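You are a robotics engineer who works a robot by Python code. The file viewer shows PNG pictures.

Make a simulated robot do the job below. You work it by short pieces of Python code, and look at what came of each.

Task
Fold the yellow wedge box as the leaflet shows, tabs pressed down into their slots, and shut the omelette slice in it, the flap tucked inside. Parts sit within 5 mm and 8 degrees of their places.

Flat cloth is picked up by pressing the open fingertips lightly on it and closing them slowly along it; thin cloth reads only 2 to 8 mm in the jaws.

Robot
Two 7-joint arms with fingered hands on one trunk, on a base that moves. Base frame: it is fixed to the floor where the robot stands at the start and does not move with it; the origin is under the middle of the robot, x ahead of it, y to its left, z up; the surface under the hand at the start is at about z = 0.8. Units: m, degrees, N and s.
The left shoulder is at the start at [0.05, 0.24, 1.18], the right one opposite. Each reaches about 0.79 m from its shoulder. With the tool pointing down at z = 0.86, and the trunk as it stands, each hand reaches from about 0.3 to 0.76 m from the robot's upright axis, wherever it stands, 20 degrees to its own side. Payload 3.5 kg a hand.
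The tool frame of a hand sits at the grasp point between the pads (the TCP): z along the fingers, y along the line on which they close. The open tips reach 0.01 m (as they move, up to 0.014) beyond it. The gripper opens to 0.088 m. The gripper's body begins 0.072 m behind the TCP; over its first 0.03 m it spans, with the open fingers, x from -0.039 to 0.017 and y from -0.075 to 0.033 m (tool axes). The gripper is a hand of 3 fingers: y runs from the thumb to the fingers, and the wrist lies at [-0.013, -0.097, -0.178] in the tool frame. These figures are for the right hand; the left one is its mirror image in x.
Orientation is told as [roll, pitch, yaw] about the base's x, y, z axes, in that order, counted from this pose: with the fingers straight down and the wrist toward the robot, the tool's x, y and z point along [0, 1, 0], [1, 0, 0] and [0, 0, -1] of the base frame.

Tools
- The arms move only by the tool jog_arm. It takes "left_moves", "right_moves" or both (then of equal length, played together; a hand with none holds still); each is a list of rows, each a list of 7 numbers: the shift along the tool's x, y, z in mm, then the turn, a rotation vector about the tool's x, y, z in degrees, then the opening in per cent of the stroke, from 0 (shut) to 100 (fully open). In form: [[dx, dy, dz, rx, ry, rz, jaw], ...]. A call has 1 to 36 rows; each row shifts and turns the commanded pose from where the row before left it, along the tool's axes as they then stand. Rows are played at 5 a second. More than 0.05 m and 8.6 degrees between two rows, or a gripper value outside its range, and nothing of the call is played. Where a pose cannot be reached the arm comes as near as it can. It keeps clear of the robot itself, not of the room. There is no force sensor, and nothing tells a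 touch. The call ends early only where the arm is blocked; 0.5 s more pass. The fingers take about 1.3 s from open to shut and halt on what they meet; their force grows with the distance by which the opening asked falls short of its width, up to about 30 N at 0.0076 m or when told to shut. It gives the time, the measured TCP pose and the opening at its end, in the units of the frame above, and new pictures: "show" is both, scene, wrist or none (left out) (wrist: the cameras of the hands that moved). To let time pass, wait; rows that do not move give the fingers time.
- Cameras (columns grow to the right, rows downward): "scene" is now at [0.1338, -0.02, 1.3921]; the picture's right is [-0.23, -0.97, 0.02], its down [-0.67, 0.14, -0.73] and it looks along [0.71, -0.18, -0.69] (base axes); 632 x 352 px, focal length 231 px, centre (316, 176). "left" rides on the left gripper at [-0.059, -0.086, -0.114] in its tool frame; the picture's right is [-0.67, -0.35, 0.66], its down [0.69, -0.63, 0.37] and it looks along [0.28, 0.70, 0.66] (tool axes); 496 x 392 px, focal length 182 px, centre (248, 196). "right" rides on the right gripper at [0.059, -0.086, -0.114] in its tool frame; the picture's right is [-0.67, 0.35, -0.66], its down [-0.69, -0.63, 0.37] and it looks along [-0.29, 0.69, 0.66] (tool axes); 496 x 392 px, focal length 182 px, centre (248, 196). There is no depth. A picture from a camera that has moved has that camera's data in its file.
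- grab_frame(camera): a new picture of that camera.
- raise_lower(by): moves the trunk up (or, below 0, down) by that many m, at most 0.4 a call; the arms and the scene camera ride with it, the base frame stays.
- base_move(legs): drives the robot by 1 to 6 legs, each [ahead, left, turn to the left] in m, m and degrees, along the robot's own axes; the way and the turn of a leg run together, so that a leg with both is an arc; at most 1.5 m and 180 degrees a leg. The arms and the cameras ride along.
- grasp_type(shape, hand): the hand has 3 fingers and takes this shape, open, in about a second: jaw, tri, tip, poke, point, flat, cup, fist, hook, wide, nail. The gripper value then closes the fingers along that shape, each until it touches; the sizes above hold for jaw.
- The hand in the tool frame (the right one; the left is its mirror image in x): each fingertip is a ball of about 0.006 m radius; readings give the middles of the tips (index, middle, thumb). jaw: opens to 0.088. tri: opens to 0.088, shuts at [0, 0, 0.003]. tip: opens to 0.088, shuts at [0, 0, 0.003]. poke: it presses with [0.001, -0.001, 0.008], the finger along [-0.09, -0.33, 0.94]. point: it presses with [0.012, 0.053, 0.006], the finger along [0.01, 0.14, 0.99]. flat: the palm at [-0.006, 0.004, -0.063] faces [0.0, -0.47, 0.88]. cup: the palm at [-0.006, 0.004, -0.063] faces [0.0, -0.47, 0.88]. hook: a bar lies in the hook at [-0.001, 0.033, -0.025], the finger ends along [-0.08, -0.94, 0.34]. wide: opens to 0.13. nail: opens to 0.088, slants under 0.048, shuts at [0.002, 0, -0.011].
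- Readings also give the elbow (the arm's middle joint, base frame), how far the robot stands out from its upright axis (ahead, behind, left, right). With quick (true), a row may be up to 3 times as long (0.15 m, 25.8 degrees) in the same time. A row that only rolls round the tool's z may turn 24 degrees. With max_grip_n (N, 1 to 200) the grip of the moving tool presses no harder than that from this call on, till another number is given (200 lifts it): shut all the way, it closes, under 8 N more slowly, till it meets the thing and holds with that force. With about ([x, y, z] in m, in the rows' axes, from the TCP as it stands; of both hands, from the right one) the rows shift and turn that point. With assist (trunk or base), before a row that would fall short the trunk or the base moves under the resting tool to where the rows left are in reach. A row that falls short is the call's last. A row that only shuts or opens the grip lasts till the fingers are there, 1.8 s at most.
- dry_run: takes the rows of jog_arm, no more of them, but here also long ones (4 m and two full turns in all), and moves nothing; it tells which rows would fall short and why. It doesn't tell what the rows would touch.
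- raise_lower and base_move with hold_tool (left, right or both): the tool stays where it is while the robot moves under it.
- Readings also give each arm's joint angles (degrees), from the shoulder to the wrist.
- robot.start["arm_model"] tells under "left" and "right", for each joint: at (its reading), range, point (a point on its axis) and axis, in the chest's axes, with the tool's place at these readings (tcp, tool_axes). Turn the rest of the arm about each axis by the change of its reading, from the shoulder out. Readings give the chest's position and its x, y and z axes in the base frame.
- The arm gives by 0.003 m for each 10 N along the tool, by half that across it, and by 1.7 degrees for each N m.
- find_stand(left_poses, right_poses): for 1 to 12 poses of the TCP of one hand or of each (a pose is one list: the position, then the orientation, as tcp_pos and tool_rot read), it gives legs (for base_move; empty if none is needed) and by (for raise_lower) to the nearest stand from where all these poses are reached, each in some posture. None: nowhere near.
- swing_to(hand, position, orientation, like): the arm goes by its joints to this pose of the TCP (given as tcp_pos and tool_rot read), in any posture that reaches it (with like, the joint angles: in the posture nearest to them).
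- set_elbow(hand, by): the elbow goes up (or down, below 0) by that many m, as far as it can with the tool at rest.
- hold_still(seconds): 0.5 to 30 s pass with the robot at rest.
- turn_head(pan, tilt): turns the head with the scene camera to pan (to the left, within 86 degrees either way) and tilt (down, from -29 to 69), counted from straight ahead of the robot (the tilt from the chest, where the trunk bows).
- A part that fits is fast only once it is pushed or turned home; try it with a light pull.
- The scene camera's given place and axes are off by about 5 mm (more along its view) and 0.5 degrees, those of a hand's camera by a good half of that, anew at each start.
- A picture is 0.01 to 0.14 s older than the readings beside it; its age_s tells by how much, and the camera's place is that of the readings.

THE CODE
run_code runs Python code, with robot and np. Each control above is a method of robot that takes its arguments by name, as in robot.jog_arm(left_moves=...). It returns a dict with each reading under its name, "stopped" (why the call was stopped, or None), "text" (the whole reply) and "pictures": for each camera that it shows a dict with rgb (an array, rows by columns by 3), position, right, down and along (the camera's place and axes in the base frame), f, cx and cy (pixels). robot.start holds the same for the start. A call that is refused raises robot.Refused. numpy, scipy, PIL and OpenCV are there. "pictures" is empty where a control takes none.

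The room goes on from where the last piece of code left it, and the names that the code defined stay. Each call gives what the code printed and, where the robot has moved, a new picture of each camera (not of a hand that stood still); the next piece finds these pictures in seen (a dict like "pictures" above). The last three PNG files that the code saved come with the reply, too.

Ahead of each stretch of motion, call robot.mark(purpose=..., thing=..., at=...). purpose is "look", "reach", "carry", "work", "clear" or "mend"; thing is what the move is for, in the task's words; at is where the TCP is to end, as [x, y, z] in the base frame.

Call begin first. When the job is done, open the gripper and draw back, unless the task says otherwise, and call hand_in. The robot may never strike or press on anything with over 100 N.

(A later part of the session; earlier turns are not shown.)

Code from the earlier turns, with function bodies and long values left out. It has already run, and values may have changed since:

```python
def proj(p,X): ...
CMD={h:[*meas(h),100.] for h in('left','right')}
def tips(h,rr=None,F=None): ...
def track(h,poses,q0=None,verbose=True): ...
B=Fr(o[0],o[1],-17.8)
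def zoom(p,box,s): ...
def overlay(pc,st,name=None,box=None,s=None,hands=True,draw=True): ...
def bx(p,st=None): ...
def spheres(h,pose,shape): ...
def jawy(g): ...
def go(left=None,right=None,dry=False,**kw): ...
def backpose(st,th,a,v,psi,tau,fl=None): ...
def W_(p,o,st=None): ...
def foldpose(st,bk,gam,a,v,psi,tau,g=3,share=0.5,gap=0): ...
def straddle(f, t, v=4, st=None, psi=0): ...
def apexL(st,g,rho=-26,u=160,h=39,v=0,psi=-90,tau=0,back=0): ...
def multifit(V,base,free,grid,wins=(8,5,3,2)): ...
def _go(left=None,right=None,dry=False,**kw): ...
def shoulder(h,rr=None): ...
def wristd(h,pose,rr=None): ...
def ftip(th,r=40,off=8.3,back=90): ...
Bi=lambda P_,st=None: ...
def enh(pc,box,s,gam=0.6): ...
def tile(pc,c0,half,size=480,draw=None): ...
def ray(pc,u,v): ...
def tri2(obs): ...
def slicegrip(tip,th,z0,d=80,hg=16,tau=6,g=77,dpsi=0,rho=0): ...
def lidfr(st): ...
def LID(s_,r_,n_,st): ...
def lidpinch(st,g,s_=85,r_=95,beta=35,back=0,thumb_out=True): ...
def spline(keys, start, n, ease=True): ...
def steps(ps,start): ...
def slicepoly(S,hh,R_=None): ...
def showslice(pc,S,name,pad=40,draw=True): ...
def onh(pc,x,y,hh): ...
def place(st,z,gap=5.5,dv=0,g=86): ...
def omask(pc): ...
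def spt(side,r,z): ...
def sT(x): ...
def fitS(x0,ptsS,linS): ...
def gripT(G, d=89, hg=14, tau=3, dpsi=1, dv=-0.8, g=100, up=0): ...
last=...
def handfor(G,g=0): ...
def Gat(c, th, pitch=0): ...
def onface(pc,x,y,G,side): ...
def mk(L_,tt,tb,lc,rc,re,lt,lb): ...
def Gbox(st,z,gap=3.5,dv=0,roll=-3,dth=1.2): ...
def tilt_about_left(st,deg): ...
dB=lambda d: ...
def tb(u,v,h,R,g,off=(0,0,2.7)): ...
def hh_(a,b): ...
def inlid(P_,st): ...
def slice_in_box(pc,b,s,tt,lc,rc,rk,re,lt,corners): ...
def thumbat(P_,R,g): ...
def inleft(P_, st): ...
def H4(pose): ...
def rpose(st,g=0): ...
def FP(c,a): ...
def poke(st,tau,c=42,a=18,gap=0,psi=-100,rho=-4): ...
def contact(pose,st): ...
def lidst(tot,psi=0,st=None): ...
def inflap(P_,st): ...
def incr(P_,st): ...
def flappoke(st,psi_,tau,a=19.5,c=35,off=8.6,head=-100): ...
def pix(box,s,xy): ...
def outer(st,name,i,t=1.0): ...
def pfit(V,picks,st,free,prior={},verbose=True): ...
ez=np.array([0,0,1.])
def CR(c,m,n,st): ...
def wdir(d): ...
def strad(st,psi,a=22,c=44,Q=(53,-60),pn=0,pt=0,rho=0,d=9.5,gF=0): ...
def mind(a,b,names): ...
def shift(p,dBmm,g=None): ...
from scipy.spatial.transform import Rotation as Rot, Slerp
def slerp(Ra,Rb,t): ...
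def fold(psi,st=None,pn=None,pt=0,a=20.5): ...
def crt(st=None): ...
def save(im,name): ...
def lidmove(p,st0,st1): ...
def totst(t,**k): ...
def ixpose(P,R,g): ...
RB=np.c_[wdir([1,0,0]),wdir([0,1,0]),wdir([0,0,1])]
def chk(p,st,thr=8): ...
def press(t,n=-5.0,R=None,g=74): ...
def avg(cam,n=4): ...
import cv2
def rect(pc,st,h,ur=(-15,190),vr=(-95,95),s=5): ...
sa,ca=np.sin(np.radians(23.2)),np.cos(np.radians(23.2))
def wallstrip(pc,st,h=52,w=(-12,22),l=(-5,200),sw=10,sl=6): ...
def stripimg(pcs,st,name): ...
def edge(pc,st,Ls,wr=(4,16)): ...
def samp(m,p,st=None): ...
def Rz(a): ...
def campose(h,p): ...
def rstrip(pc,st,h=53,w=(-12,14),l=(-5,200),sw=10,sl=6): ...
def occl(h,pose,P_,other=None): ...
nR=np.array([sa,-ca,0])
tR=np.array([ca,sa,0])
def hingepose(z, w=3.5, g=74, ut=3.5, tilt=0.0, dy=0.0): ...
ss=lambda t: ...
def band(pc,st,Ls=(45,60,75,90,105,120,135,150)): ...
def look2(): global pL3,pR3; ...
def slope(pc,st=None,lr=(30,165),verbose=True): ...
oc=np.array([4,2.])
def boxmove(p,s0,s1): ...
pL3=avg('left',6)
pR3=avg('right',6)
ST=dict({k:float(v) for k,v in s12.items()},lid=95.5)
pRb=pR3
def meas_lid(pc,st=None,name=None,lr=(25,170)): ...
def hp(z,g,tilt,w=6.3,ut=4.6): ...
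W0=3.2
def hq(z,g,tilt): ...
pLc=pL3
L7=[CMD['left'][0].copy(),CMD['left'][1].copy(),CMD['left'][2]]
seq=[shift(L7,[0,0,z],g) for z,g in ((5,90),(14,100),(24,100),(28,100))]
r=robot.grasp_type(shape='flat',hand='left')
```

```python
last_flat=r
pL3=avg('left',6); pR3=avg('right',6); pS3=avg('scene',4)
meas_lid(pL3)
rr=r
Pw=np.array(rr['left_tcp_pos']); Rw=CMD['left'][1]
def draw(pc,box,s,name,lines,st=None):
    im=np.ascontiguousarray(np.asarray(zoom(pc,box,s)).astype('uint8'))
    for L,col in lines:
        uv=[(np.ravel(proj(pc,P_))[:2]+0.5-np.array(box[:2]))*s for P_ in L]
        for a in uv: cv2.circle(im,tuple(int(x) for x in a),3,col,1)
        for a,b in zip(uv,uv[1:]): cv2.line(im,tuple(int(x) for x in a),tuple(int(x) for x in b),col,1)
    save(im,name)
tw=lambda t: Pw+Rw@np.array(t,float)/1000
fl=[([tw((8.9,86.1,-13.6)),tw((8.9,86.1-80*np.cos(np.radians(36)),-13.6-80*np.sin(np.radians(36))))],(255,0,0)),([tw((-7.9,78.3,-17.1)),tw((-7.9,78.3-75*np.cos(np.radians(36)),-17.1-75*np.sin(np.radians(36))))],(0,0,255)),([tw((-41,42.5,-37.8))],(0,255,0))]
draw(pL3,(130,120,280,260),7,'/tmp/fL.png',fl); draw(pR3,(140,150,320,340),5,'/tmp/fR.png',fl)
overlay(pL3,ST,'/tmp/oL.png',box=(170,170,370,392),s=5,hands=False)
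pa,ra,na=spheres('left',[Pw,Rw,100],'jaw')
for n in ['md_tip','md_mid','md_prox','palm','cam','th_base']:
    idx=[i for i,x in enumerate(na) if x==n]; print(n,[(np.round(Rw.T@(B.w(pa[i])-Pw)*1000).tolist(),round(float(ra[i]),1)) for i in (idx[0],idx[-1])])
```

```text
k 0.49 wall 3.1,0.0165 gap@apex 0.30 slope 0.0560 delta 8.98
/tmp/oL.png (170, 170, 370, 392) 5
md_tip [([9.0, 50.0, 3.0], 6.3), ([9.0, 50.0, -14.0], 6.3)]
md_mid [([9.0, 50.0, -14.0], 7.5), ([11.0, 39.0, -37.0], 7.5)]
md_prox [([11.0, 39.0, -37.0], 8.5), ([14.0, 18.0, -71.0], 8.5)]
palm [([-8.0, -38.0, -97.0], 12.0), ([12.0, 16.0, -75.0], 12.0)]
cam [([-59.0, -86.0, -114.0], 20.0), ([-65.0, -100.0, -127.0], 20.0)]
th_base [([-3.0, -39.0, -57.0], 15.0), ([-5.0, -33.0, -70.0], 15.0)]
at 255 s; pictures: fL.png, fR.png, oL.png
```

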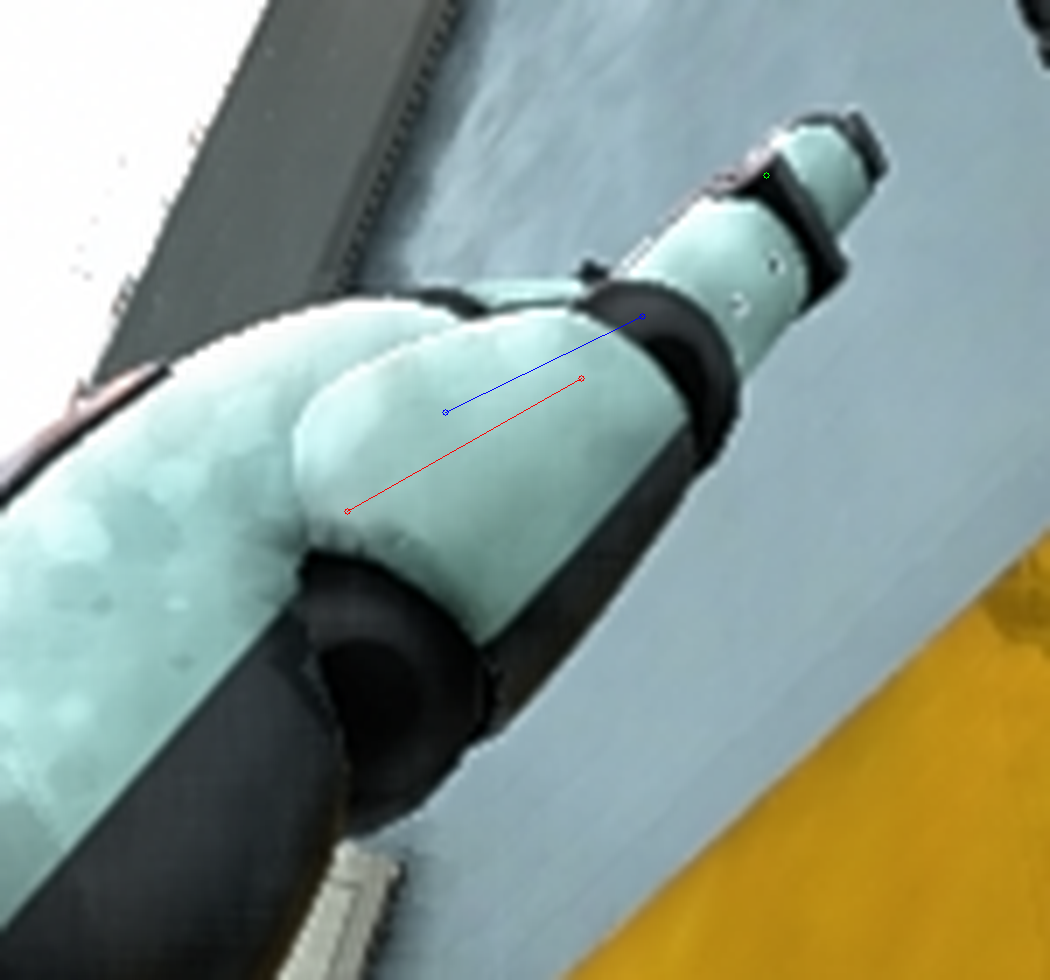

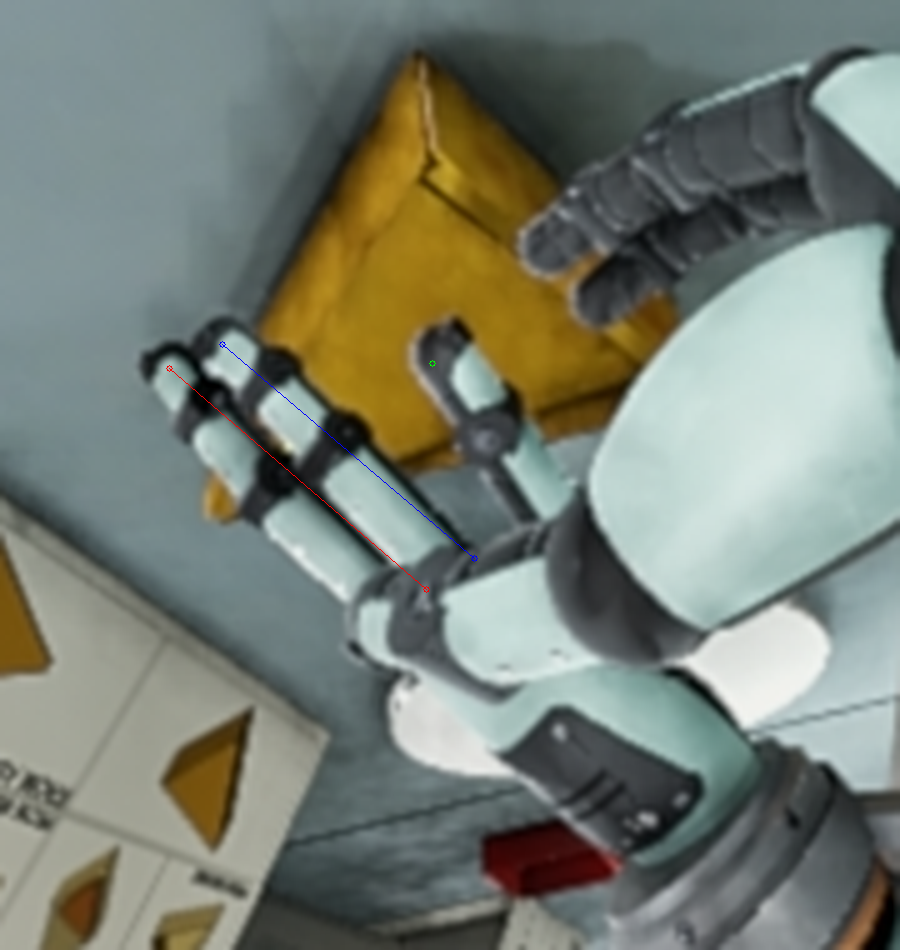

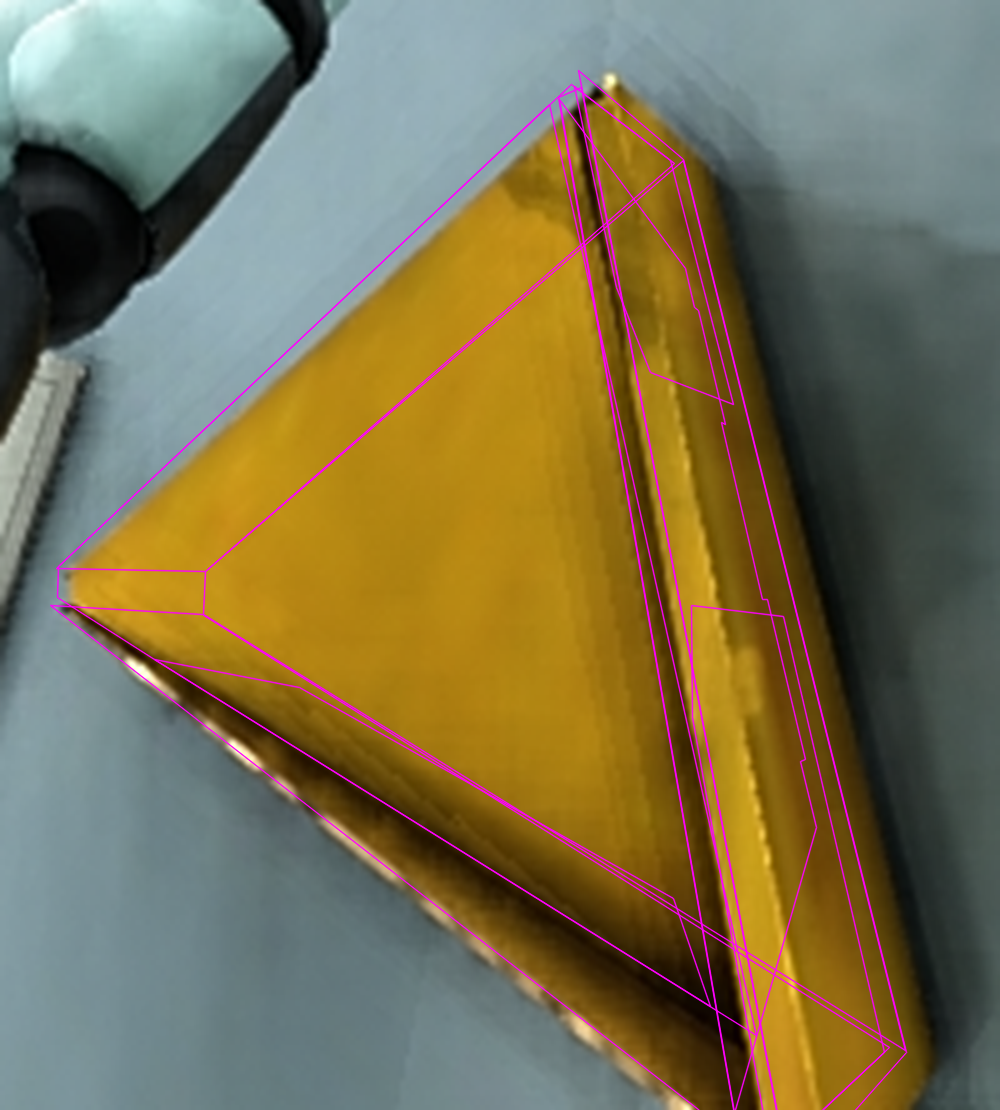

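```python
bL=(170,170); bR=(140,150)
VV={'left':pL3,'right':pR3,'scene':pS3}
picks=[('left','back',2,2,pix(bL,5,(612,74))-oc),('left','back',3,2,pix(bL,5,(712,168))-oc),('left','back',0,2,pix(bL,5,(935,1065))-oc),('left','wl',2,1,pix(bL,5,(64,606))-oc),('left','wr',2,1,pix(bL,5,(70,572))-oc),
('right','back',3,2,pix(bR,5,(418,50))),('right','back',2,2,pix(bR,5,(436,158))),('right','wl',2,1,pix(bR,5,(228,521)))]
s12=pfit(VV,picks,ST,['x','y','th'])
ST=dict({k:float(v) for k,v in s12.items()},lid=94.5)
u_=lambda a,x: np.array([x,np.cos(np.radians(a)),np.sin(np.radians(a))])
FT=np.array([8.9,86.1,-13.6]); FD=FT-17*u_(46,-.04); FPp=FD-25.5*u_(41,-.06); FM=FPp-40*u_(35,-.07)
IT=np.array([-7.9,78.3,-17.1]); ID=IT-16*u_(46,0); IP=ID-23*u_(41,0); IM=IP-37*u_(35,0)
TH=[np.array(t,float) for t in [(-41,42.5,-37.8),(-40,22,-50),(-33,-5,-62),(-18,-30,-75)]]
draw(pR3,(140,150,320,340),5,'/tmp/fR.png',[([tw(t) for t in (FT,FD,FPp,FM)],(255,0,0)),([tw(t) for t in (IT,ID,IP,IM)],(0,0,255)),([tw(t) for t in TH],(0,255,0))])
CT=FD+(FPp-FD)*0.25
def flatpose(dn=0,dz=0,s=128,slope=12,roll=35,w=3.0,rad=7.0):
    ft=(FD-FPp)/np.linalg.norm(FD-FPp); xt=np.array([1.,0,0]); xt-=ft*(xt@ft); xt/=np.linalg.norm(xt); nt=np.cross(xt,ft)
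    f=nR*np.cos(np.radians(slope))-ez*np.sin(np.radians(slope)); x0=tR; n0=np.cross(x0,f)
    x=x0*np.cos(np.radians(roll))+n0*np.sin(np.radians(roll)); n=np.cross(x,f)
    Rb=np.c_[x,f,n]@np.c_[xt,ft,nt].T
    edge=np.array([0,-80.3,53.5])+tR*s-nR*w
    tcp=edge-n0*rad+nR*dn+ez*dz-Rb@CT
    o=bx(np.zeros(3),ST); E=np.array([bx(e,ST)-o for e in np.eye(3)]).T
    return [B.w(o+E@tcp),RB@E@Rb,100]
def inbox(p,t): return Bi(B.l(p[0]+p[1]@np.array(t,float)/1000),ST)
p=flatpose()
for n,t,rad in [('FT',FT,6.3),('FD',FD,7.5),('FP',FPp,8.5),('FM',FM,10),('IT',IT,6.3),('IP',IP,8.5),('IM',IM,10),('th0',TH[0],7),('th1',TH[1],9),('th2',TH[2],12),('th3',TH[3],20),('palm',(12,16,-75),12),('palm2',(12,-38,-97),14),('cam',(-59,-86,-114),22),('wrist',(13,-97,-178),42)]:
    q=inbox(p,t); print(n,q.round(1),'under',round(q[2]-rad,1),'inside left',round(73.8-(q[0]*sa+q[1]*ca)),'inside right',round(73.8-(q[0]*sa-q[1]*ca)))
print(B.l(p[0]),np.degrees(Rot.from_matrix(CMD['left'][1].T@p[1]).as_rotvec()))
track('left',[[CMD['left'][0]*(1-t)+flatpose(dz=20)[0]*t,slerp(CMD['left'][1],p[1],t),100] for t in (0.3,0.6,1)]+[p])
```

```text
{'x': np.float64(38.0), 'y': np.float64(-34.1), 'th': np.float64(18.4)}
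   ('left', 'back', 2) [-0.1  0.8]
   ('left', 'back', 3) [0.7 0.2]
   ('left', 'back', 0) [-0.1  0.5]
   ('left', 'wl', 2) [1.5 1.6]
   ('left', 'wr', 2) [ 1.8 -0.4]
   ('right', 'back', 3) [-0.9 -1. ]
   ('right', 'back', 2) [-2.2 -2. ]
   ('right', 'wl', 2) [-1.5  0.6]
FT [125.4 -49.4  54.1] under 47.8 inside left 70 inside right -21
FD [119.5 -34.2  59. ] under 51.5 inside left 58 inside right -5
FP [109.7 -11.2  64.3] under 55.8 inside left 41 inside right 20
FM [92.1 24.5 69. ] under 59.0 inside left 15 inside right 60
IT [109.  -50.6  63.3] under 57.0 inside left 77 inside right -16
IP [ 93.2 -16.6  73.8] under 65.3 inside left 52 inside right 22
IM [75.2 15.3 79.6] under 69.6 inside left 30 inside right 58
th0 [ 64.4 -31.8  84.9] under 77.9 inside left 78 inside right 19
th1 [ 52.5 -11.2  86.6] under 77.6 inside left 63 inside right 43
th2 [40.1 16.3 82.7] under 70.7 inside left 43 inside right 73
th3 [34.7 47.  75.8] under 55.8 inside left 17 inside right 103
palm [87.9 33.4 75.2] under 63.2 inside left 9 inside right 70
palm2 [53.2 80.1 73.4] under 59.4 inside left -21 inside right 127
cam [-26.5  85.7 108.8] under 86.8 inside left 5 inside right 163
wrist [ 25.5 167.3 114.4] under 72.4 inside left -90 inside right 218
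[ 93.82200944 -25.52309613  19.32784293] [-27.23436943 -30.3352623  -18.03653883]
[ 55.  17. -57.  92.  53. -68.  55.] 0.0 [-94. 328. 200.]
[ 47.  19. -53.  92.  45. -53.  54.] 0.0 [-124.  349.  170.]
[ 36.  18. -48.  89.  38. -33.  51.] 0.0 [-166.  360.  137.]
[ 36.  18. -50.  85.  37. -28.  49.] 0.0 [-169.  357.  135.]
at 255 s; pictures: fR.png
```

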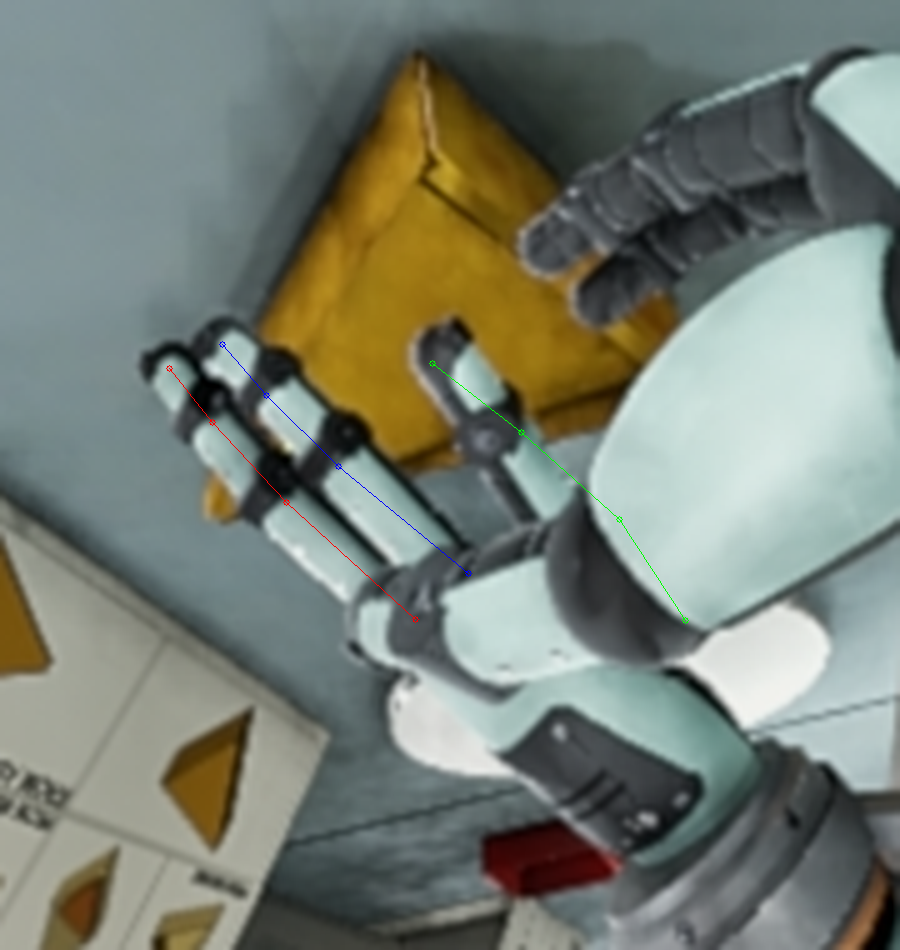

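```python
FPK=dict(slope=13,roll=45)
HPTS=[(FT,6.3),(FD,7.5),(FPp,8.5),(FM,10),(IT,6.3),(IP,8.5),(TH[0],7),(TH[1],9),(TH[2],12),(TH[3],20),((12,16,-75),12),((12,-38,-97),14),((-59,-86,-114),22),((13,-97,-178),42)]
L8=[CMD['left'][0].copy(),CMD['left'][1].copy(),100]
pe=flatpose(dn=-2,dz=9,**FPK)
c0=L8[0]+L8[1]@CT/1000; c1=pe[0]+pe[1]@CT/1000
seq=[];N=9
for i in range(1,N+1):
    e=ss(i/(N-0.5)); R=slerp(L8[1],pe[1],e); c=c0*(1-e)+c1*e; ez_=ss((i-1)/(N-1)); c[2]=c0[2]*(1-ez_)+c1[2]*ez_
    seq.append([c-R@CT/1000,R,100])
seq+=[flatpose(dn=-2,dz=z,**FPK) for z in (3.5,-1,-4)]
seq+=[flatpose(dn=d,dz=-4,**FPK) for d in (0.5,3)]
for p in seq: print([int(round(inbox(p,t)[2]-rad)) for t,rad in HPTS])
robot.mark(purpose='mend',thing='the lid',at=[float(v) for v in seq[-1][0]])
pLc=pL3; pRc=pR3
r=go(left=seq)
pL3=avg('left',6); pR3=avg('right',6); pS3=avg('scene',4)
print('tips',[Bi(t,ST).round(1).tolist() for t in tips('left')],'model',inbox(seq[-1],FT).round(1))
stripimg([pRc,pR3,pL3],ST,'/tmp/ws.png')
overlay(pL3,ST,'/tmp/oL.png'); overlay(pR3,ST,'/tmp/oR.png',box=(165,145,290,285),s=7)
```

```text
[93, 104, 119, 140, 97, 121, 118, 128, 136, 140, 148, 166, 177, 218]
[91, 101, 115, 134, 96, 119, 118, 126, 133, 134, 142, 158, 172, 206]
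[87, 96, 109, 125, 93, 114, 116, 123, 127, 125, 132, 145, 164, 189]
[82, 90, 101, 114, 89, 107, 113, 118, 120, 115, 121, 131, 154, 168]
[76, 82, 92, 102, 84, 100, 109, 113, 112, 104, 108, 115, 143, 146]
[70, 75, 83, 91, 79, 92, 105, 108, 105, 94, 96, 100, 132, 124]
[64, 69, 75, 81, 75, 86, 101, 103, 98, 85, 86, 87, 123, 105]
[59, 63, 68, 73, 71, 81, 98, 99, 93, 78, 78, 78, 117, 92]
[57, 60, 65, 69, 68, 77, 95, 96, 90, 74, 74, 73, 113, 86]
[51, 55, 60, 64, 63, 72, 90, 90, 84, 69, 68, 68, 108, 81]
[47, 50, 55, 59, 58, 67, 85, 86, 80, 64, 64, 63, 103, 76]
[44, 47, 52, 56, 55, 64, 82, 83, 77, 61, 61, 60, 100, 73]
[44, 47, 52, 56, 55, 64, 82, 83, 77, 61, 61, 60, 100, 73]
[44, 47, 52, 56, 55, 64, 82, 83, 77, 61, 61, 60, 100, 73]
t 258.1 stopped None
left tcp [ 89.2 -33.8  25.5] err [-1.7  0.3  0.5] rot err [-1.  -0.1  0.1] open 0.0 q [35.3, 16.6, -48.0, 85.2, 43.2, -28.3, 51.3]
   tips [[159.1, -48.7, 62.7], [175.6, -41.8, 53.5], [121.6, -39.0, 88.4]] tool [[-0.0079, 0.0783, -0.0171], [0.009, 0.0892, -0.0165], [-0.0339, 0.0475, -0.0403]]
right tcp [  43.1 -134.4  157.8] err [ 3.1  0.6 -2.2] rot err [0.3 0.2 0.2] open 0.06 q [56.7, 88.0, -67.9, 133.2, 81.6, -39.7, -122.4]
   tips [[30.8, -131.0, 123.1], [25.3, -118.6, 128.9], [62.7, -138.7, 188.7]] tool [[0.005, 0.0365, 0.003], [-0.0097, 0.036, 0.0029], [0.0, -0.0367, 0.0037]]
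tips [[110.4, -52.0, 62.4], [128.2, -50.7, 53.2], [77.8, -31.0, 88.1]] model [126.4 -52.3  49.8]
/tmp/oL.png (115, 155, 364, 392) 4
/tmp/oR.png (165, 145, 290, 285) 7
at 258 s; pictures: scene, left, ws.png, oL.png, oR.png
```

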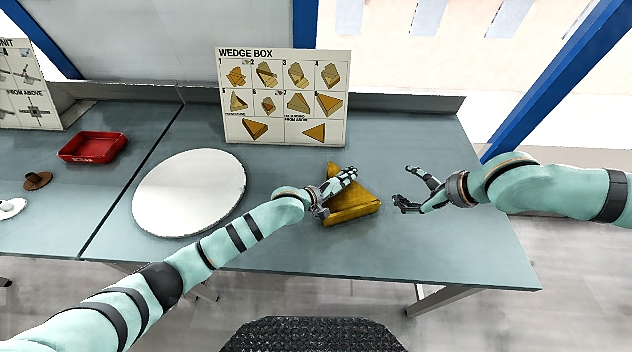

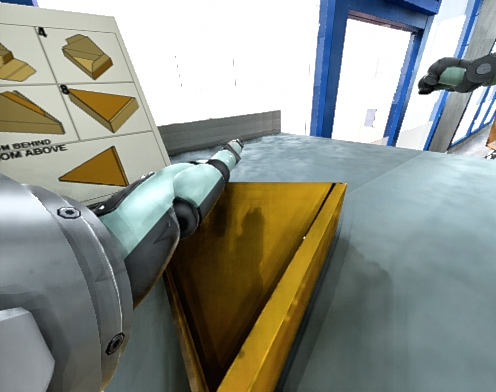

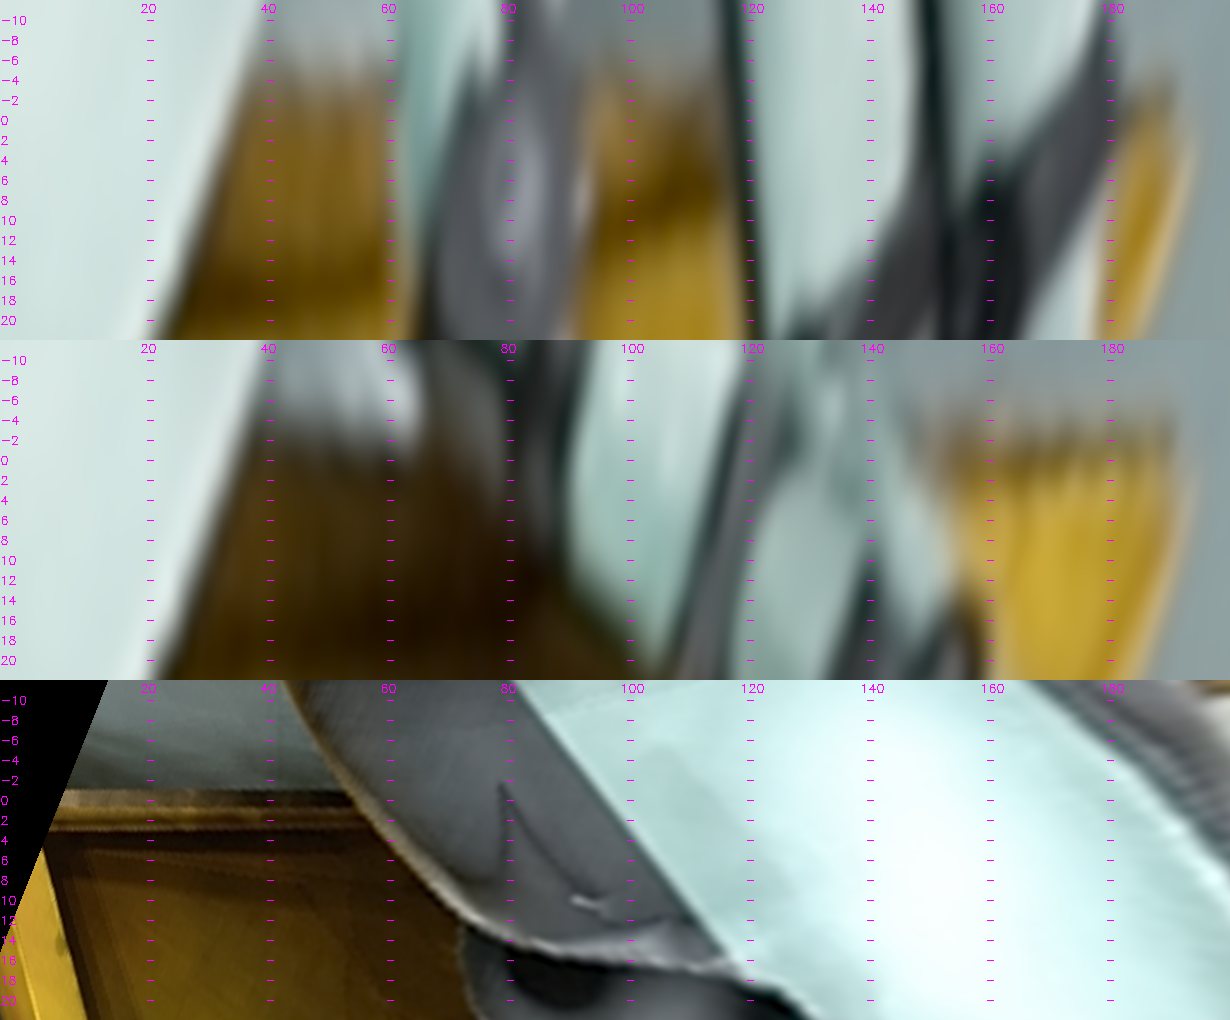

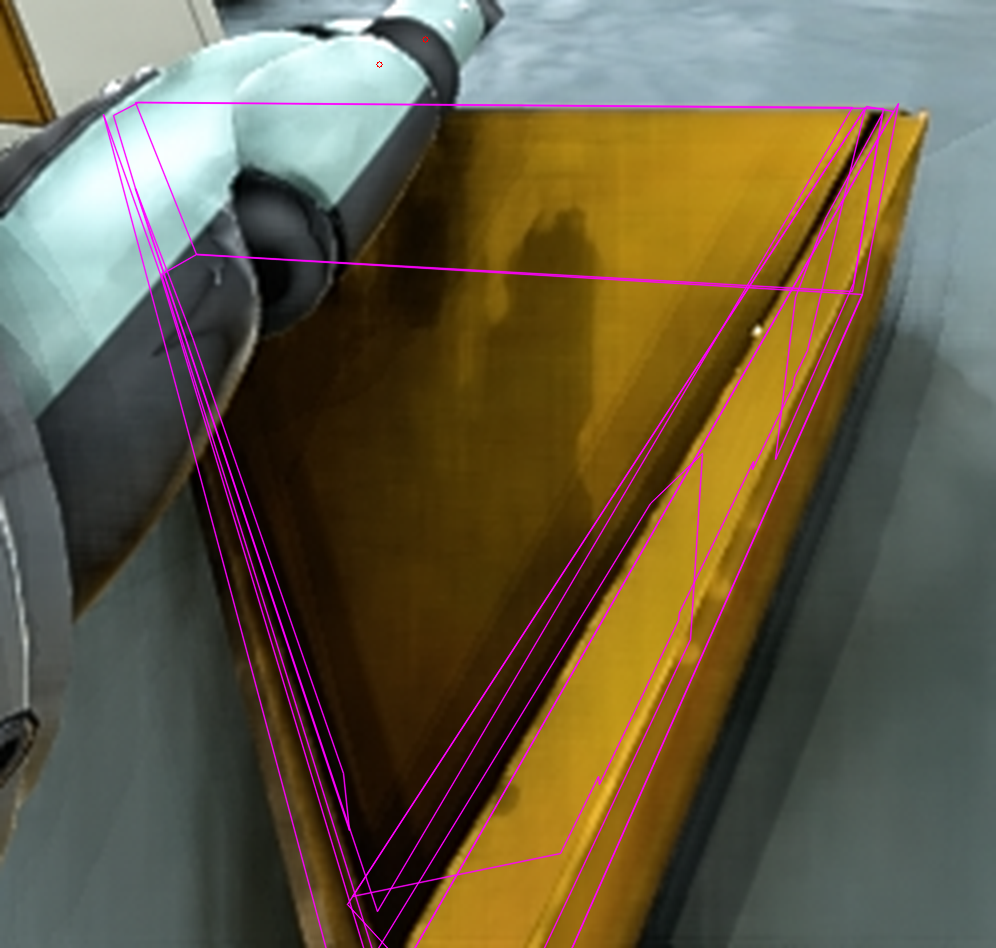

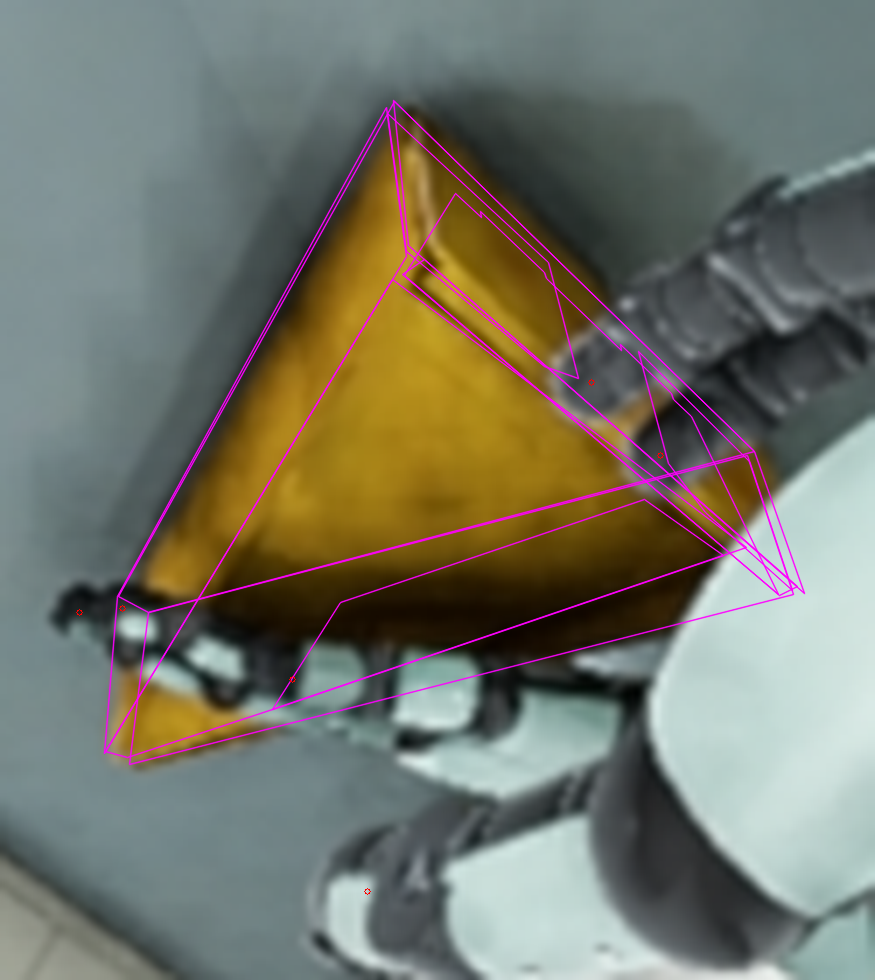

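```python
pprev=[CMD['left'][0].copy(),CMD['left'][1].copy(),100]
CT=FT+(FD-FT)*0.35
FPK=dict(slope=14,roll=45,rad=6.3,w=3.4)
a=flatpose(dn=-2,dz=4,**FPK)
seq=[shift(pprev,[0,0,6])]
m=[(seq[0][0]+a[0])/2+np.array([0,0,0.002]),slerp(pprev[1],a[1],0.5),100]
seq+=[m,a]+[flatpose(dn=-2,dz=z,**FPK) for z in (-2,-7)]+[flatpose(dn=d,dz=-7,**FPK) for d in (1,3.5)]
for p in seq: print([int(round(inbox(p,t)[2]-rad)) for t,rad in HPTS])
pLc=pL3; pRc=pR3
r=go(left=seq)
pL3=avg('left',6); pR3=avg('right',6); pS3=avg('scene',4)
print('tips',[Bi(t,ST).round(1).tolist() for t in tips('left')],'model',inbox(seq[-1],FT).round(1))
stripimg([pRc,pR3,pL3],ST,'/tmp/ws.png')
overlay(pL3,ST,'/tmp/oL.png',box=(150,160,360,392),s=4); overlay(pR3,ST,'/tmp/oR.png',box=(165,145,290,285),s=7)
```

```text
[50, 53, 58, 62, 61, 70, 88, 89, 83, 67, 67, 66, 106, 79]
[54, 58, 63, 68, 66, 76, 94, 94, 89, 73, 72, 73, 113, 86]
[55, 60, 65, 70, 67, 77, 95, 96, 90, 75, 74, 75, 115, 89]
[49, 54, 59, 64, 61, 71, 89, 90, 84, 69, 68, 69, 109, 83]
[44, 49, 54, 59, 56, 66, 84, 85, 79, 64, 63, 64, 104, 78]
[44, 49, 54, 59, 56, 66, 84, 85, 79, 64, 63, 64, 104, 78]
[44, 49, 54, 59, 56, 66, 84, 85, 79, 64, 63, 64, 104, 78]
t 260.0 stopped None
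left tcp [ 78.8 -20.6  28.1] err [-1.1  0.2  1. ] rot err [-0.8  0.   0.3] open 0.0 q [33.1, 18.6, -47.0, 89.8, 43.0, -31.9, 53.1]
   tips [[149.2, -35.9, 64.1], [166.2, -29.9, 55.9], [112.0, -26.8, 90.5]] tool [[-0.0079, 0.0783, -0.0171], [0.0078, 0.0903, -0.0165], [-0.0339, 0.0475, -0.0403]]
right tcp [  42.9 -134.2  157.9] err [ 2.9  0.8 -2.1] rot err [0.3 0.2 0.2] open 0.06 q [56.7, 88.0, -67.9, 133.2, 81.6, -39.6, -122.4]
   tips [[30.7, -130.8, 123.2], [25.2, -118.5, 129.0], [62.6, -138.6, 188.8]] tool [[0.005, 0.0365, 0.003], [-0.0097, 0.036, 0.0029], [0.0, -0.0367, 0.0037]]
tips [[105.0, -36.8, 63.8], [123.0, -36.4, 55.6], [72.6, -16.4, 90.2]] model [120.3 -36.7  50.7]
/tmp/oL.png (150, 160, 360, 392) 4
/tmp/oR.png (165, 145, 290, 285) 7
at 260 s; pictures: scene, left, ws.png, oL.png, oR.png
```

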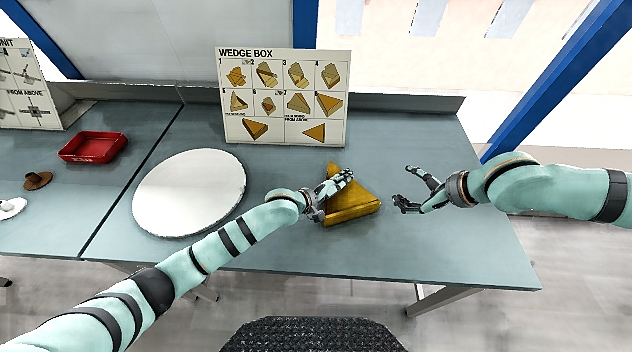

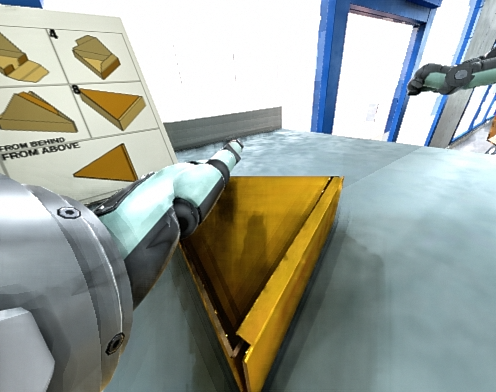

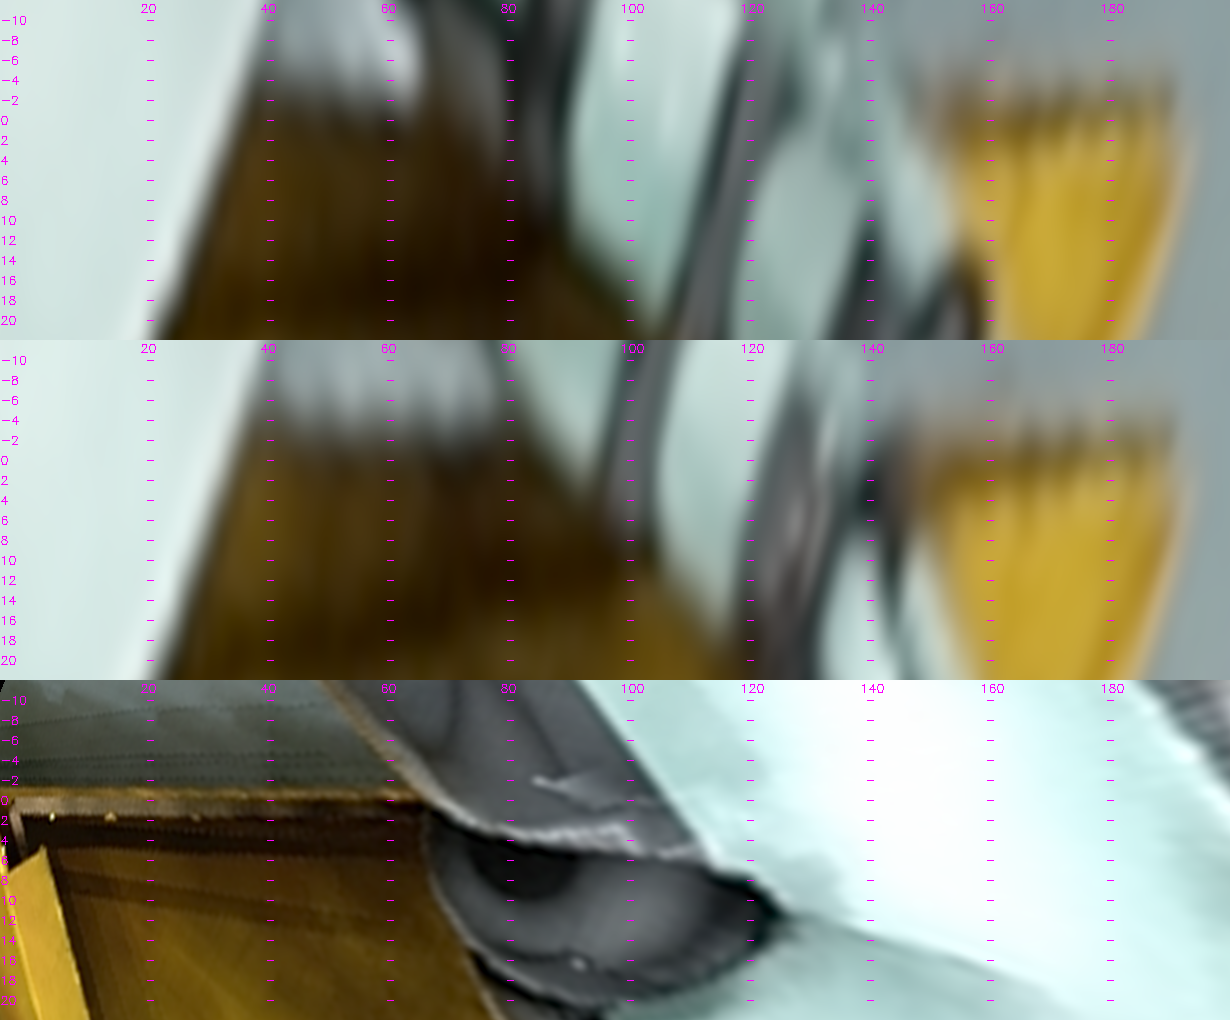

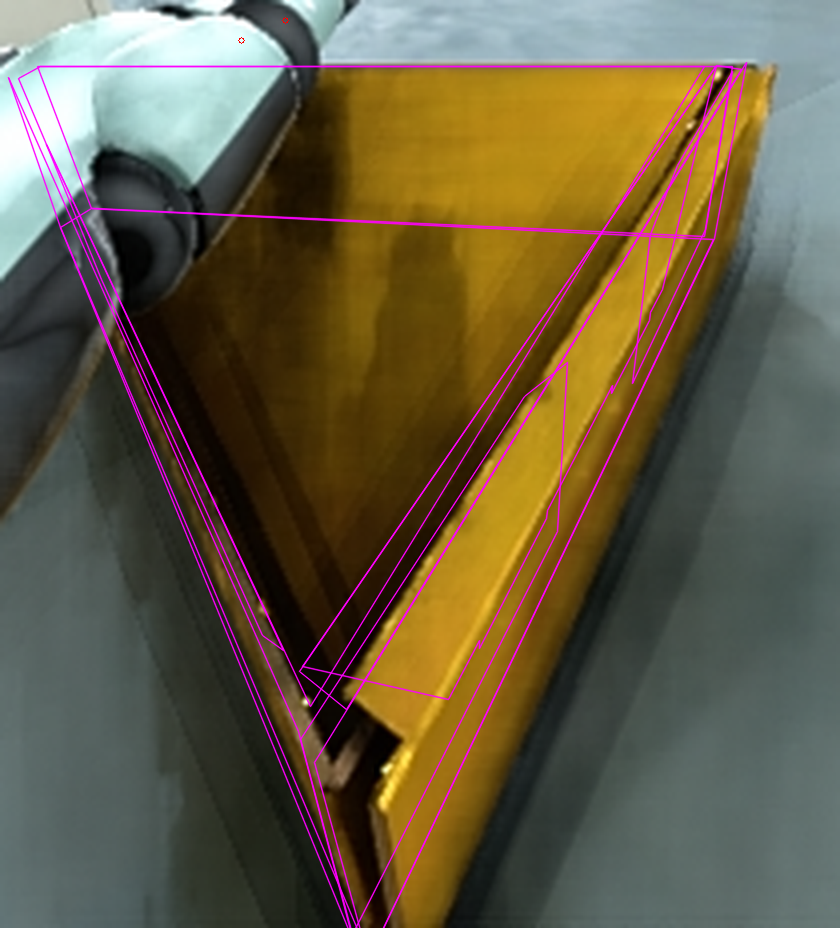

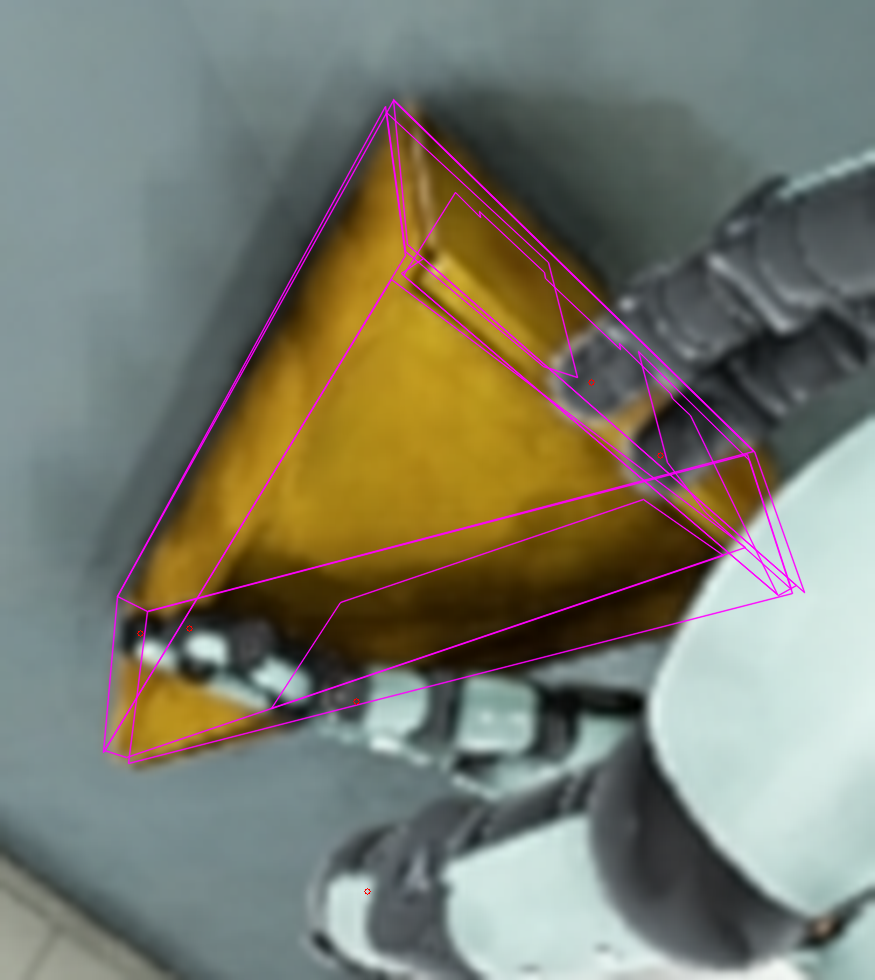

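```python
def cmp(pcs,boxes,s,name,gam=0.6):
    rows=[]
    for b in boxes:
        row=[]
        for pc in pcs:
            z=np.asarray(zoom(pc,b,s)).astype(float); z=np.ascontiguousarray((255*np.clip(z/np.percentile(z,98),0,1)**gam).astype('uint8'))
            for x in range(0,z.shape[1],5*s): cv2.line(z,(x,0),(x,z.shape[0]),(255,0,255),1) if False else [cv2.circle(z,(x,y),1,(255,0,255),-1) for y in range(0,z.shape[0],5*s)]
            row.append(z)
        rows.append(np.hstack(row))
    save(np.vstack(rows),name)
cmp([pRb,pRc,pR3],[(212,170,242,195),(175,235,205,260),(235,215,265,240)],14,'/tmp/cmp.png')
```

```text
at 260 s; pictures: cmp.png
```

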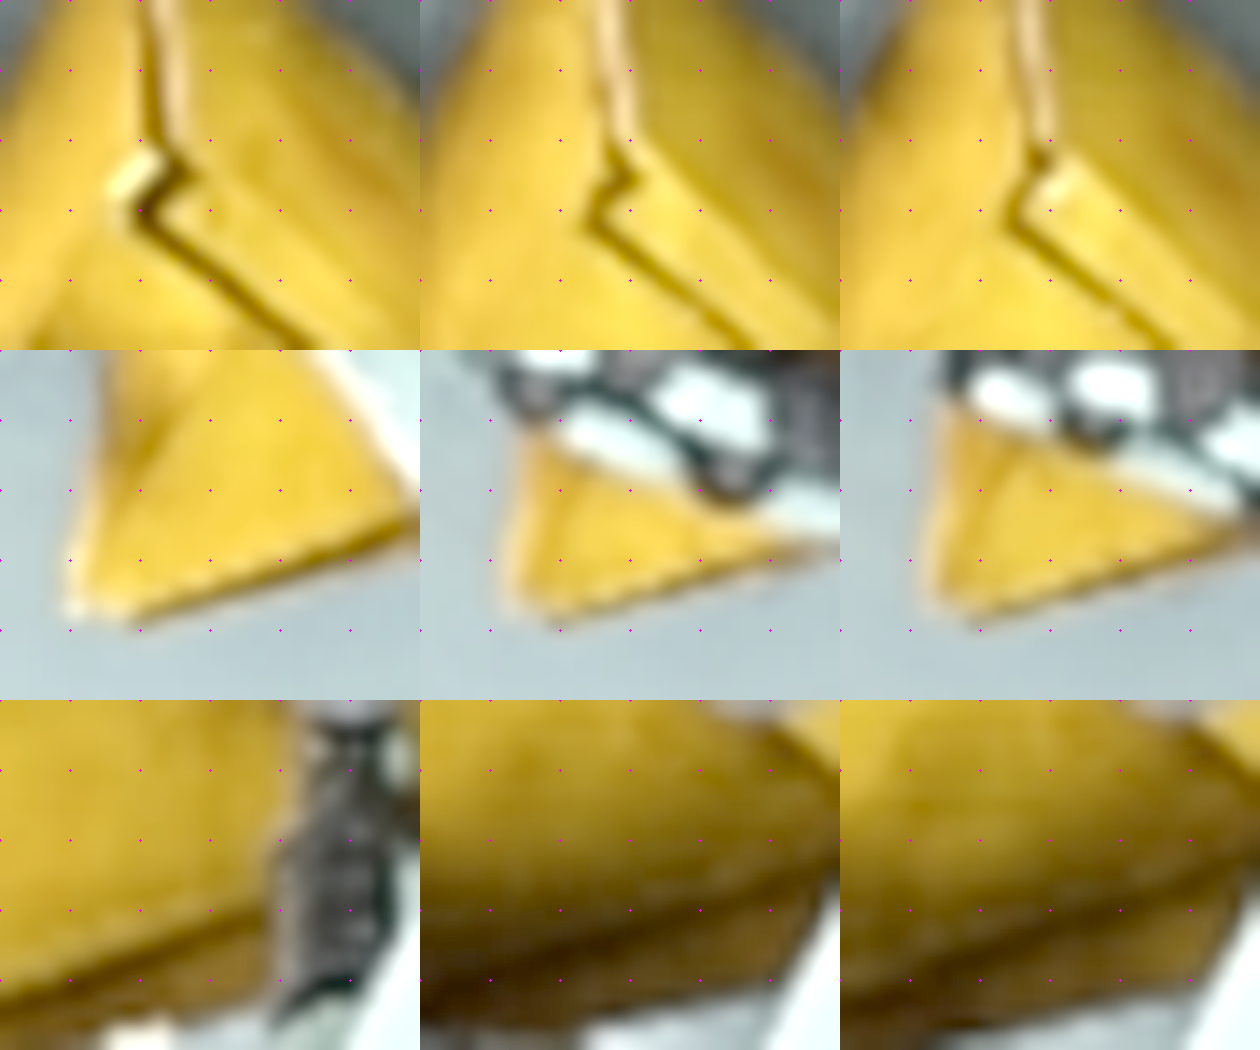

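```python
seq=[flatpose(dn=0,dz=-7.5,**FPK),flatpose(dn=-2.5,dz=-10.5,**FPK),flatpose(dn=-2.5,dz=-10.5,**FPK),flatpose(dn=3.5,dz=-10.5,**FPK)]
pLc=pL3; pRc=pR3
r=go(left=seq)
pL3=avg('left',6); pR3=avg('right',6)
print('tips',[Bi(t,ST).round(1).tolist() for t in tips('left')],'model',inbox(seq[-1],FT).round(1))
cmp([pRb,pRc,pR3],[(212,170,242,195),(175,235,205,260),(235,215,265,240)],14,'/tmp/cmp.png')
overlay(pL3,ST,'/tmp/oL.png',box=(150,160,360,392),s=4)
```

```text
t 261.2 stopped None
left tcp [ 77.8 -20.2  23.9] err [-2.2  0.6  0.3] rot err [-0.9 -0.4  0.3] open 0.0 q [32.8, 18.5, -47.2, 89.3, 42.6, -30.9, 52.4]
   tips [[147.8, -35.4, 60.6], [164.8, -28.8, 53.7], [110.4, -26.2, 86.6]] tool [[-0.0079, 0.0783, -0.0171], [0.0074, 0.0904, -0.0178], [-0.0339, 0.0475, -0.0403]]
right tcp [  42.7 -134.   158. ] err [ 2.7  1.  -2. ] rot err [0.3 0.2 0.2] open 0.06 q [56.7, 88.0, -67.9, 133.1, 81.7, -39.7, -122.5]
   tips [[30.5, -130.6, 123.3], [24.9, -118.3, 129.1], [62.3, -138.3, 188.9]] tool [[0.005, 0.0365, 0.003], [-0.0097, 0.036, 0.0029], [0.0, -0.0367, 0.0037]]
tips [[103.9, -35.9, 60.3], [122.1, -35.0, 53.4], [71.2, -15.4, 86.3]] model [120.3 -36.7  47.2]
/tmp/oL.png (150, 160, 360, 392) 4
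at 261 s; pictures: scene, left, cmp.png, oL.png
```

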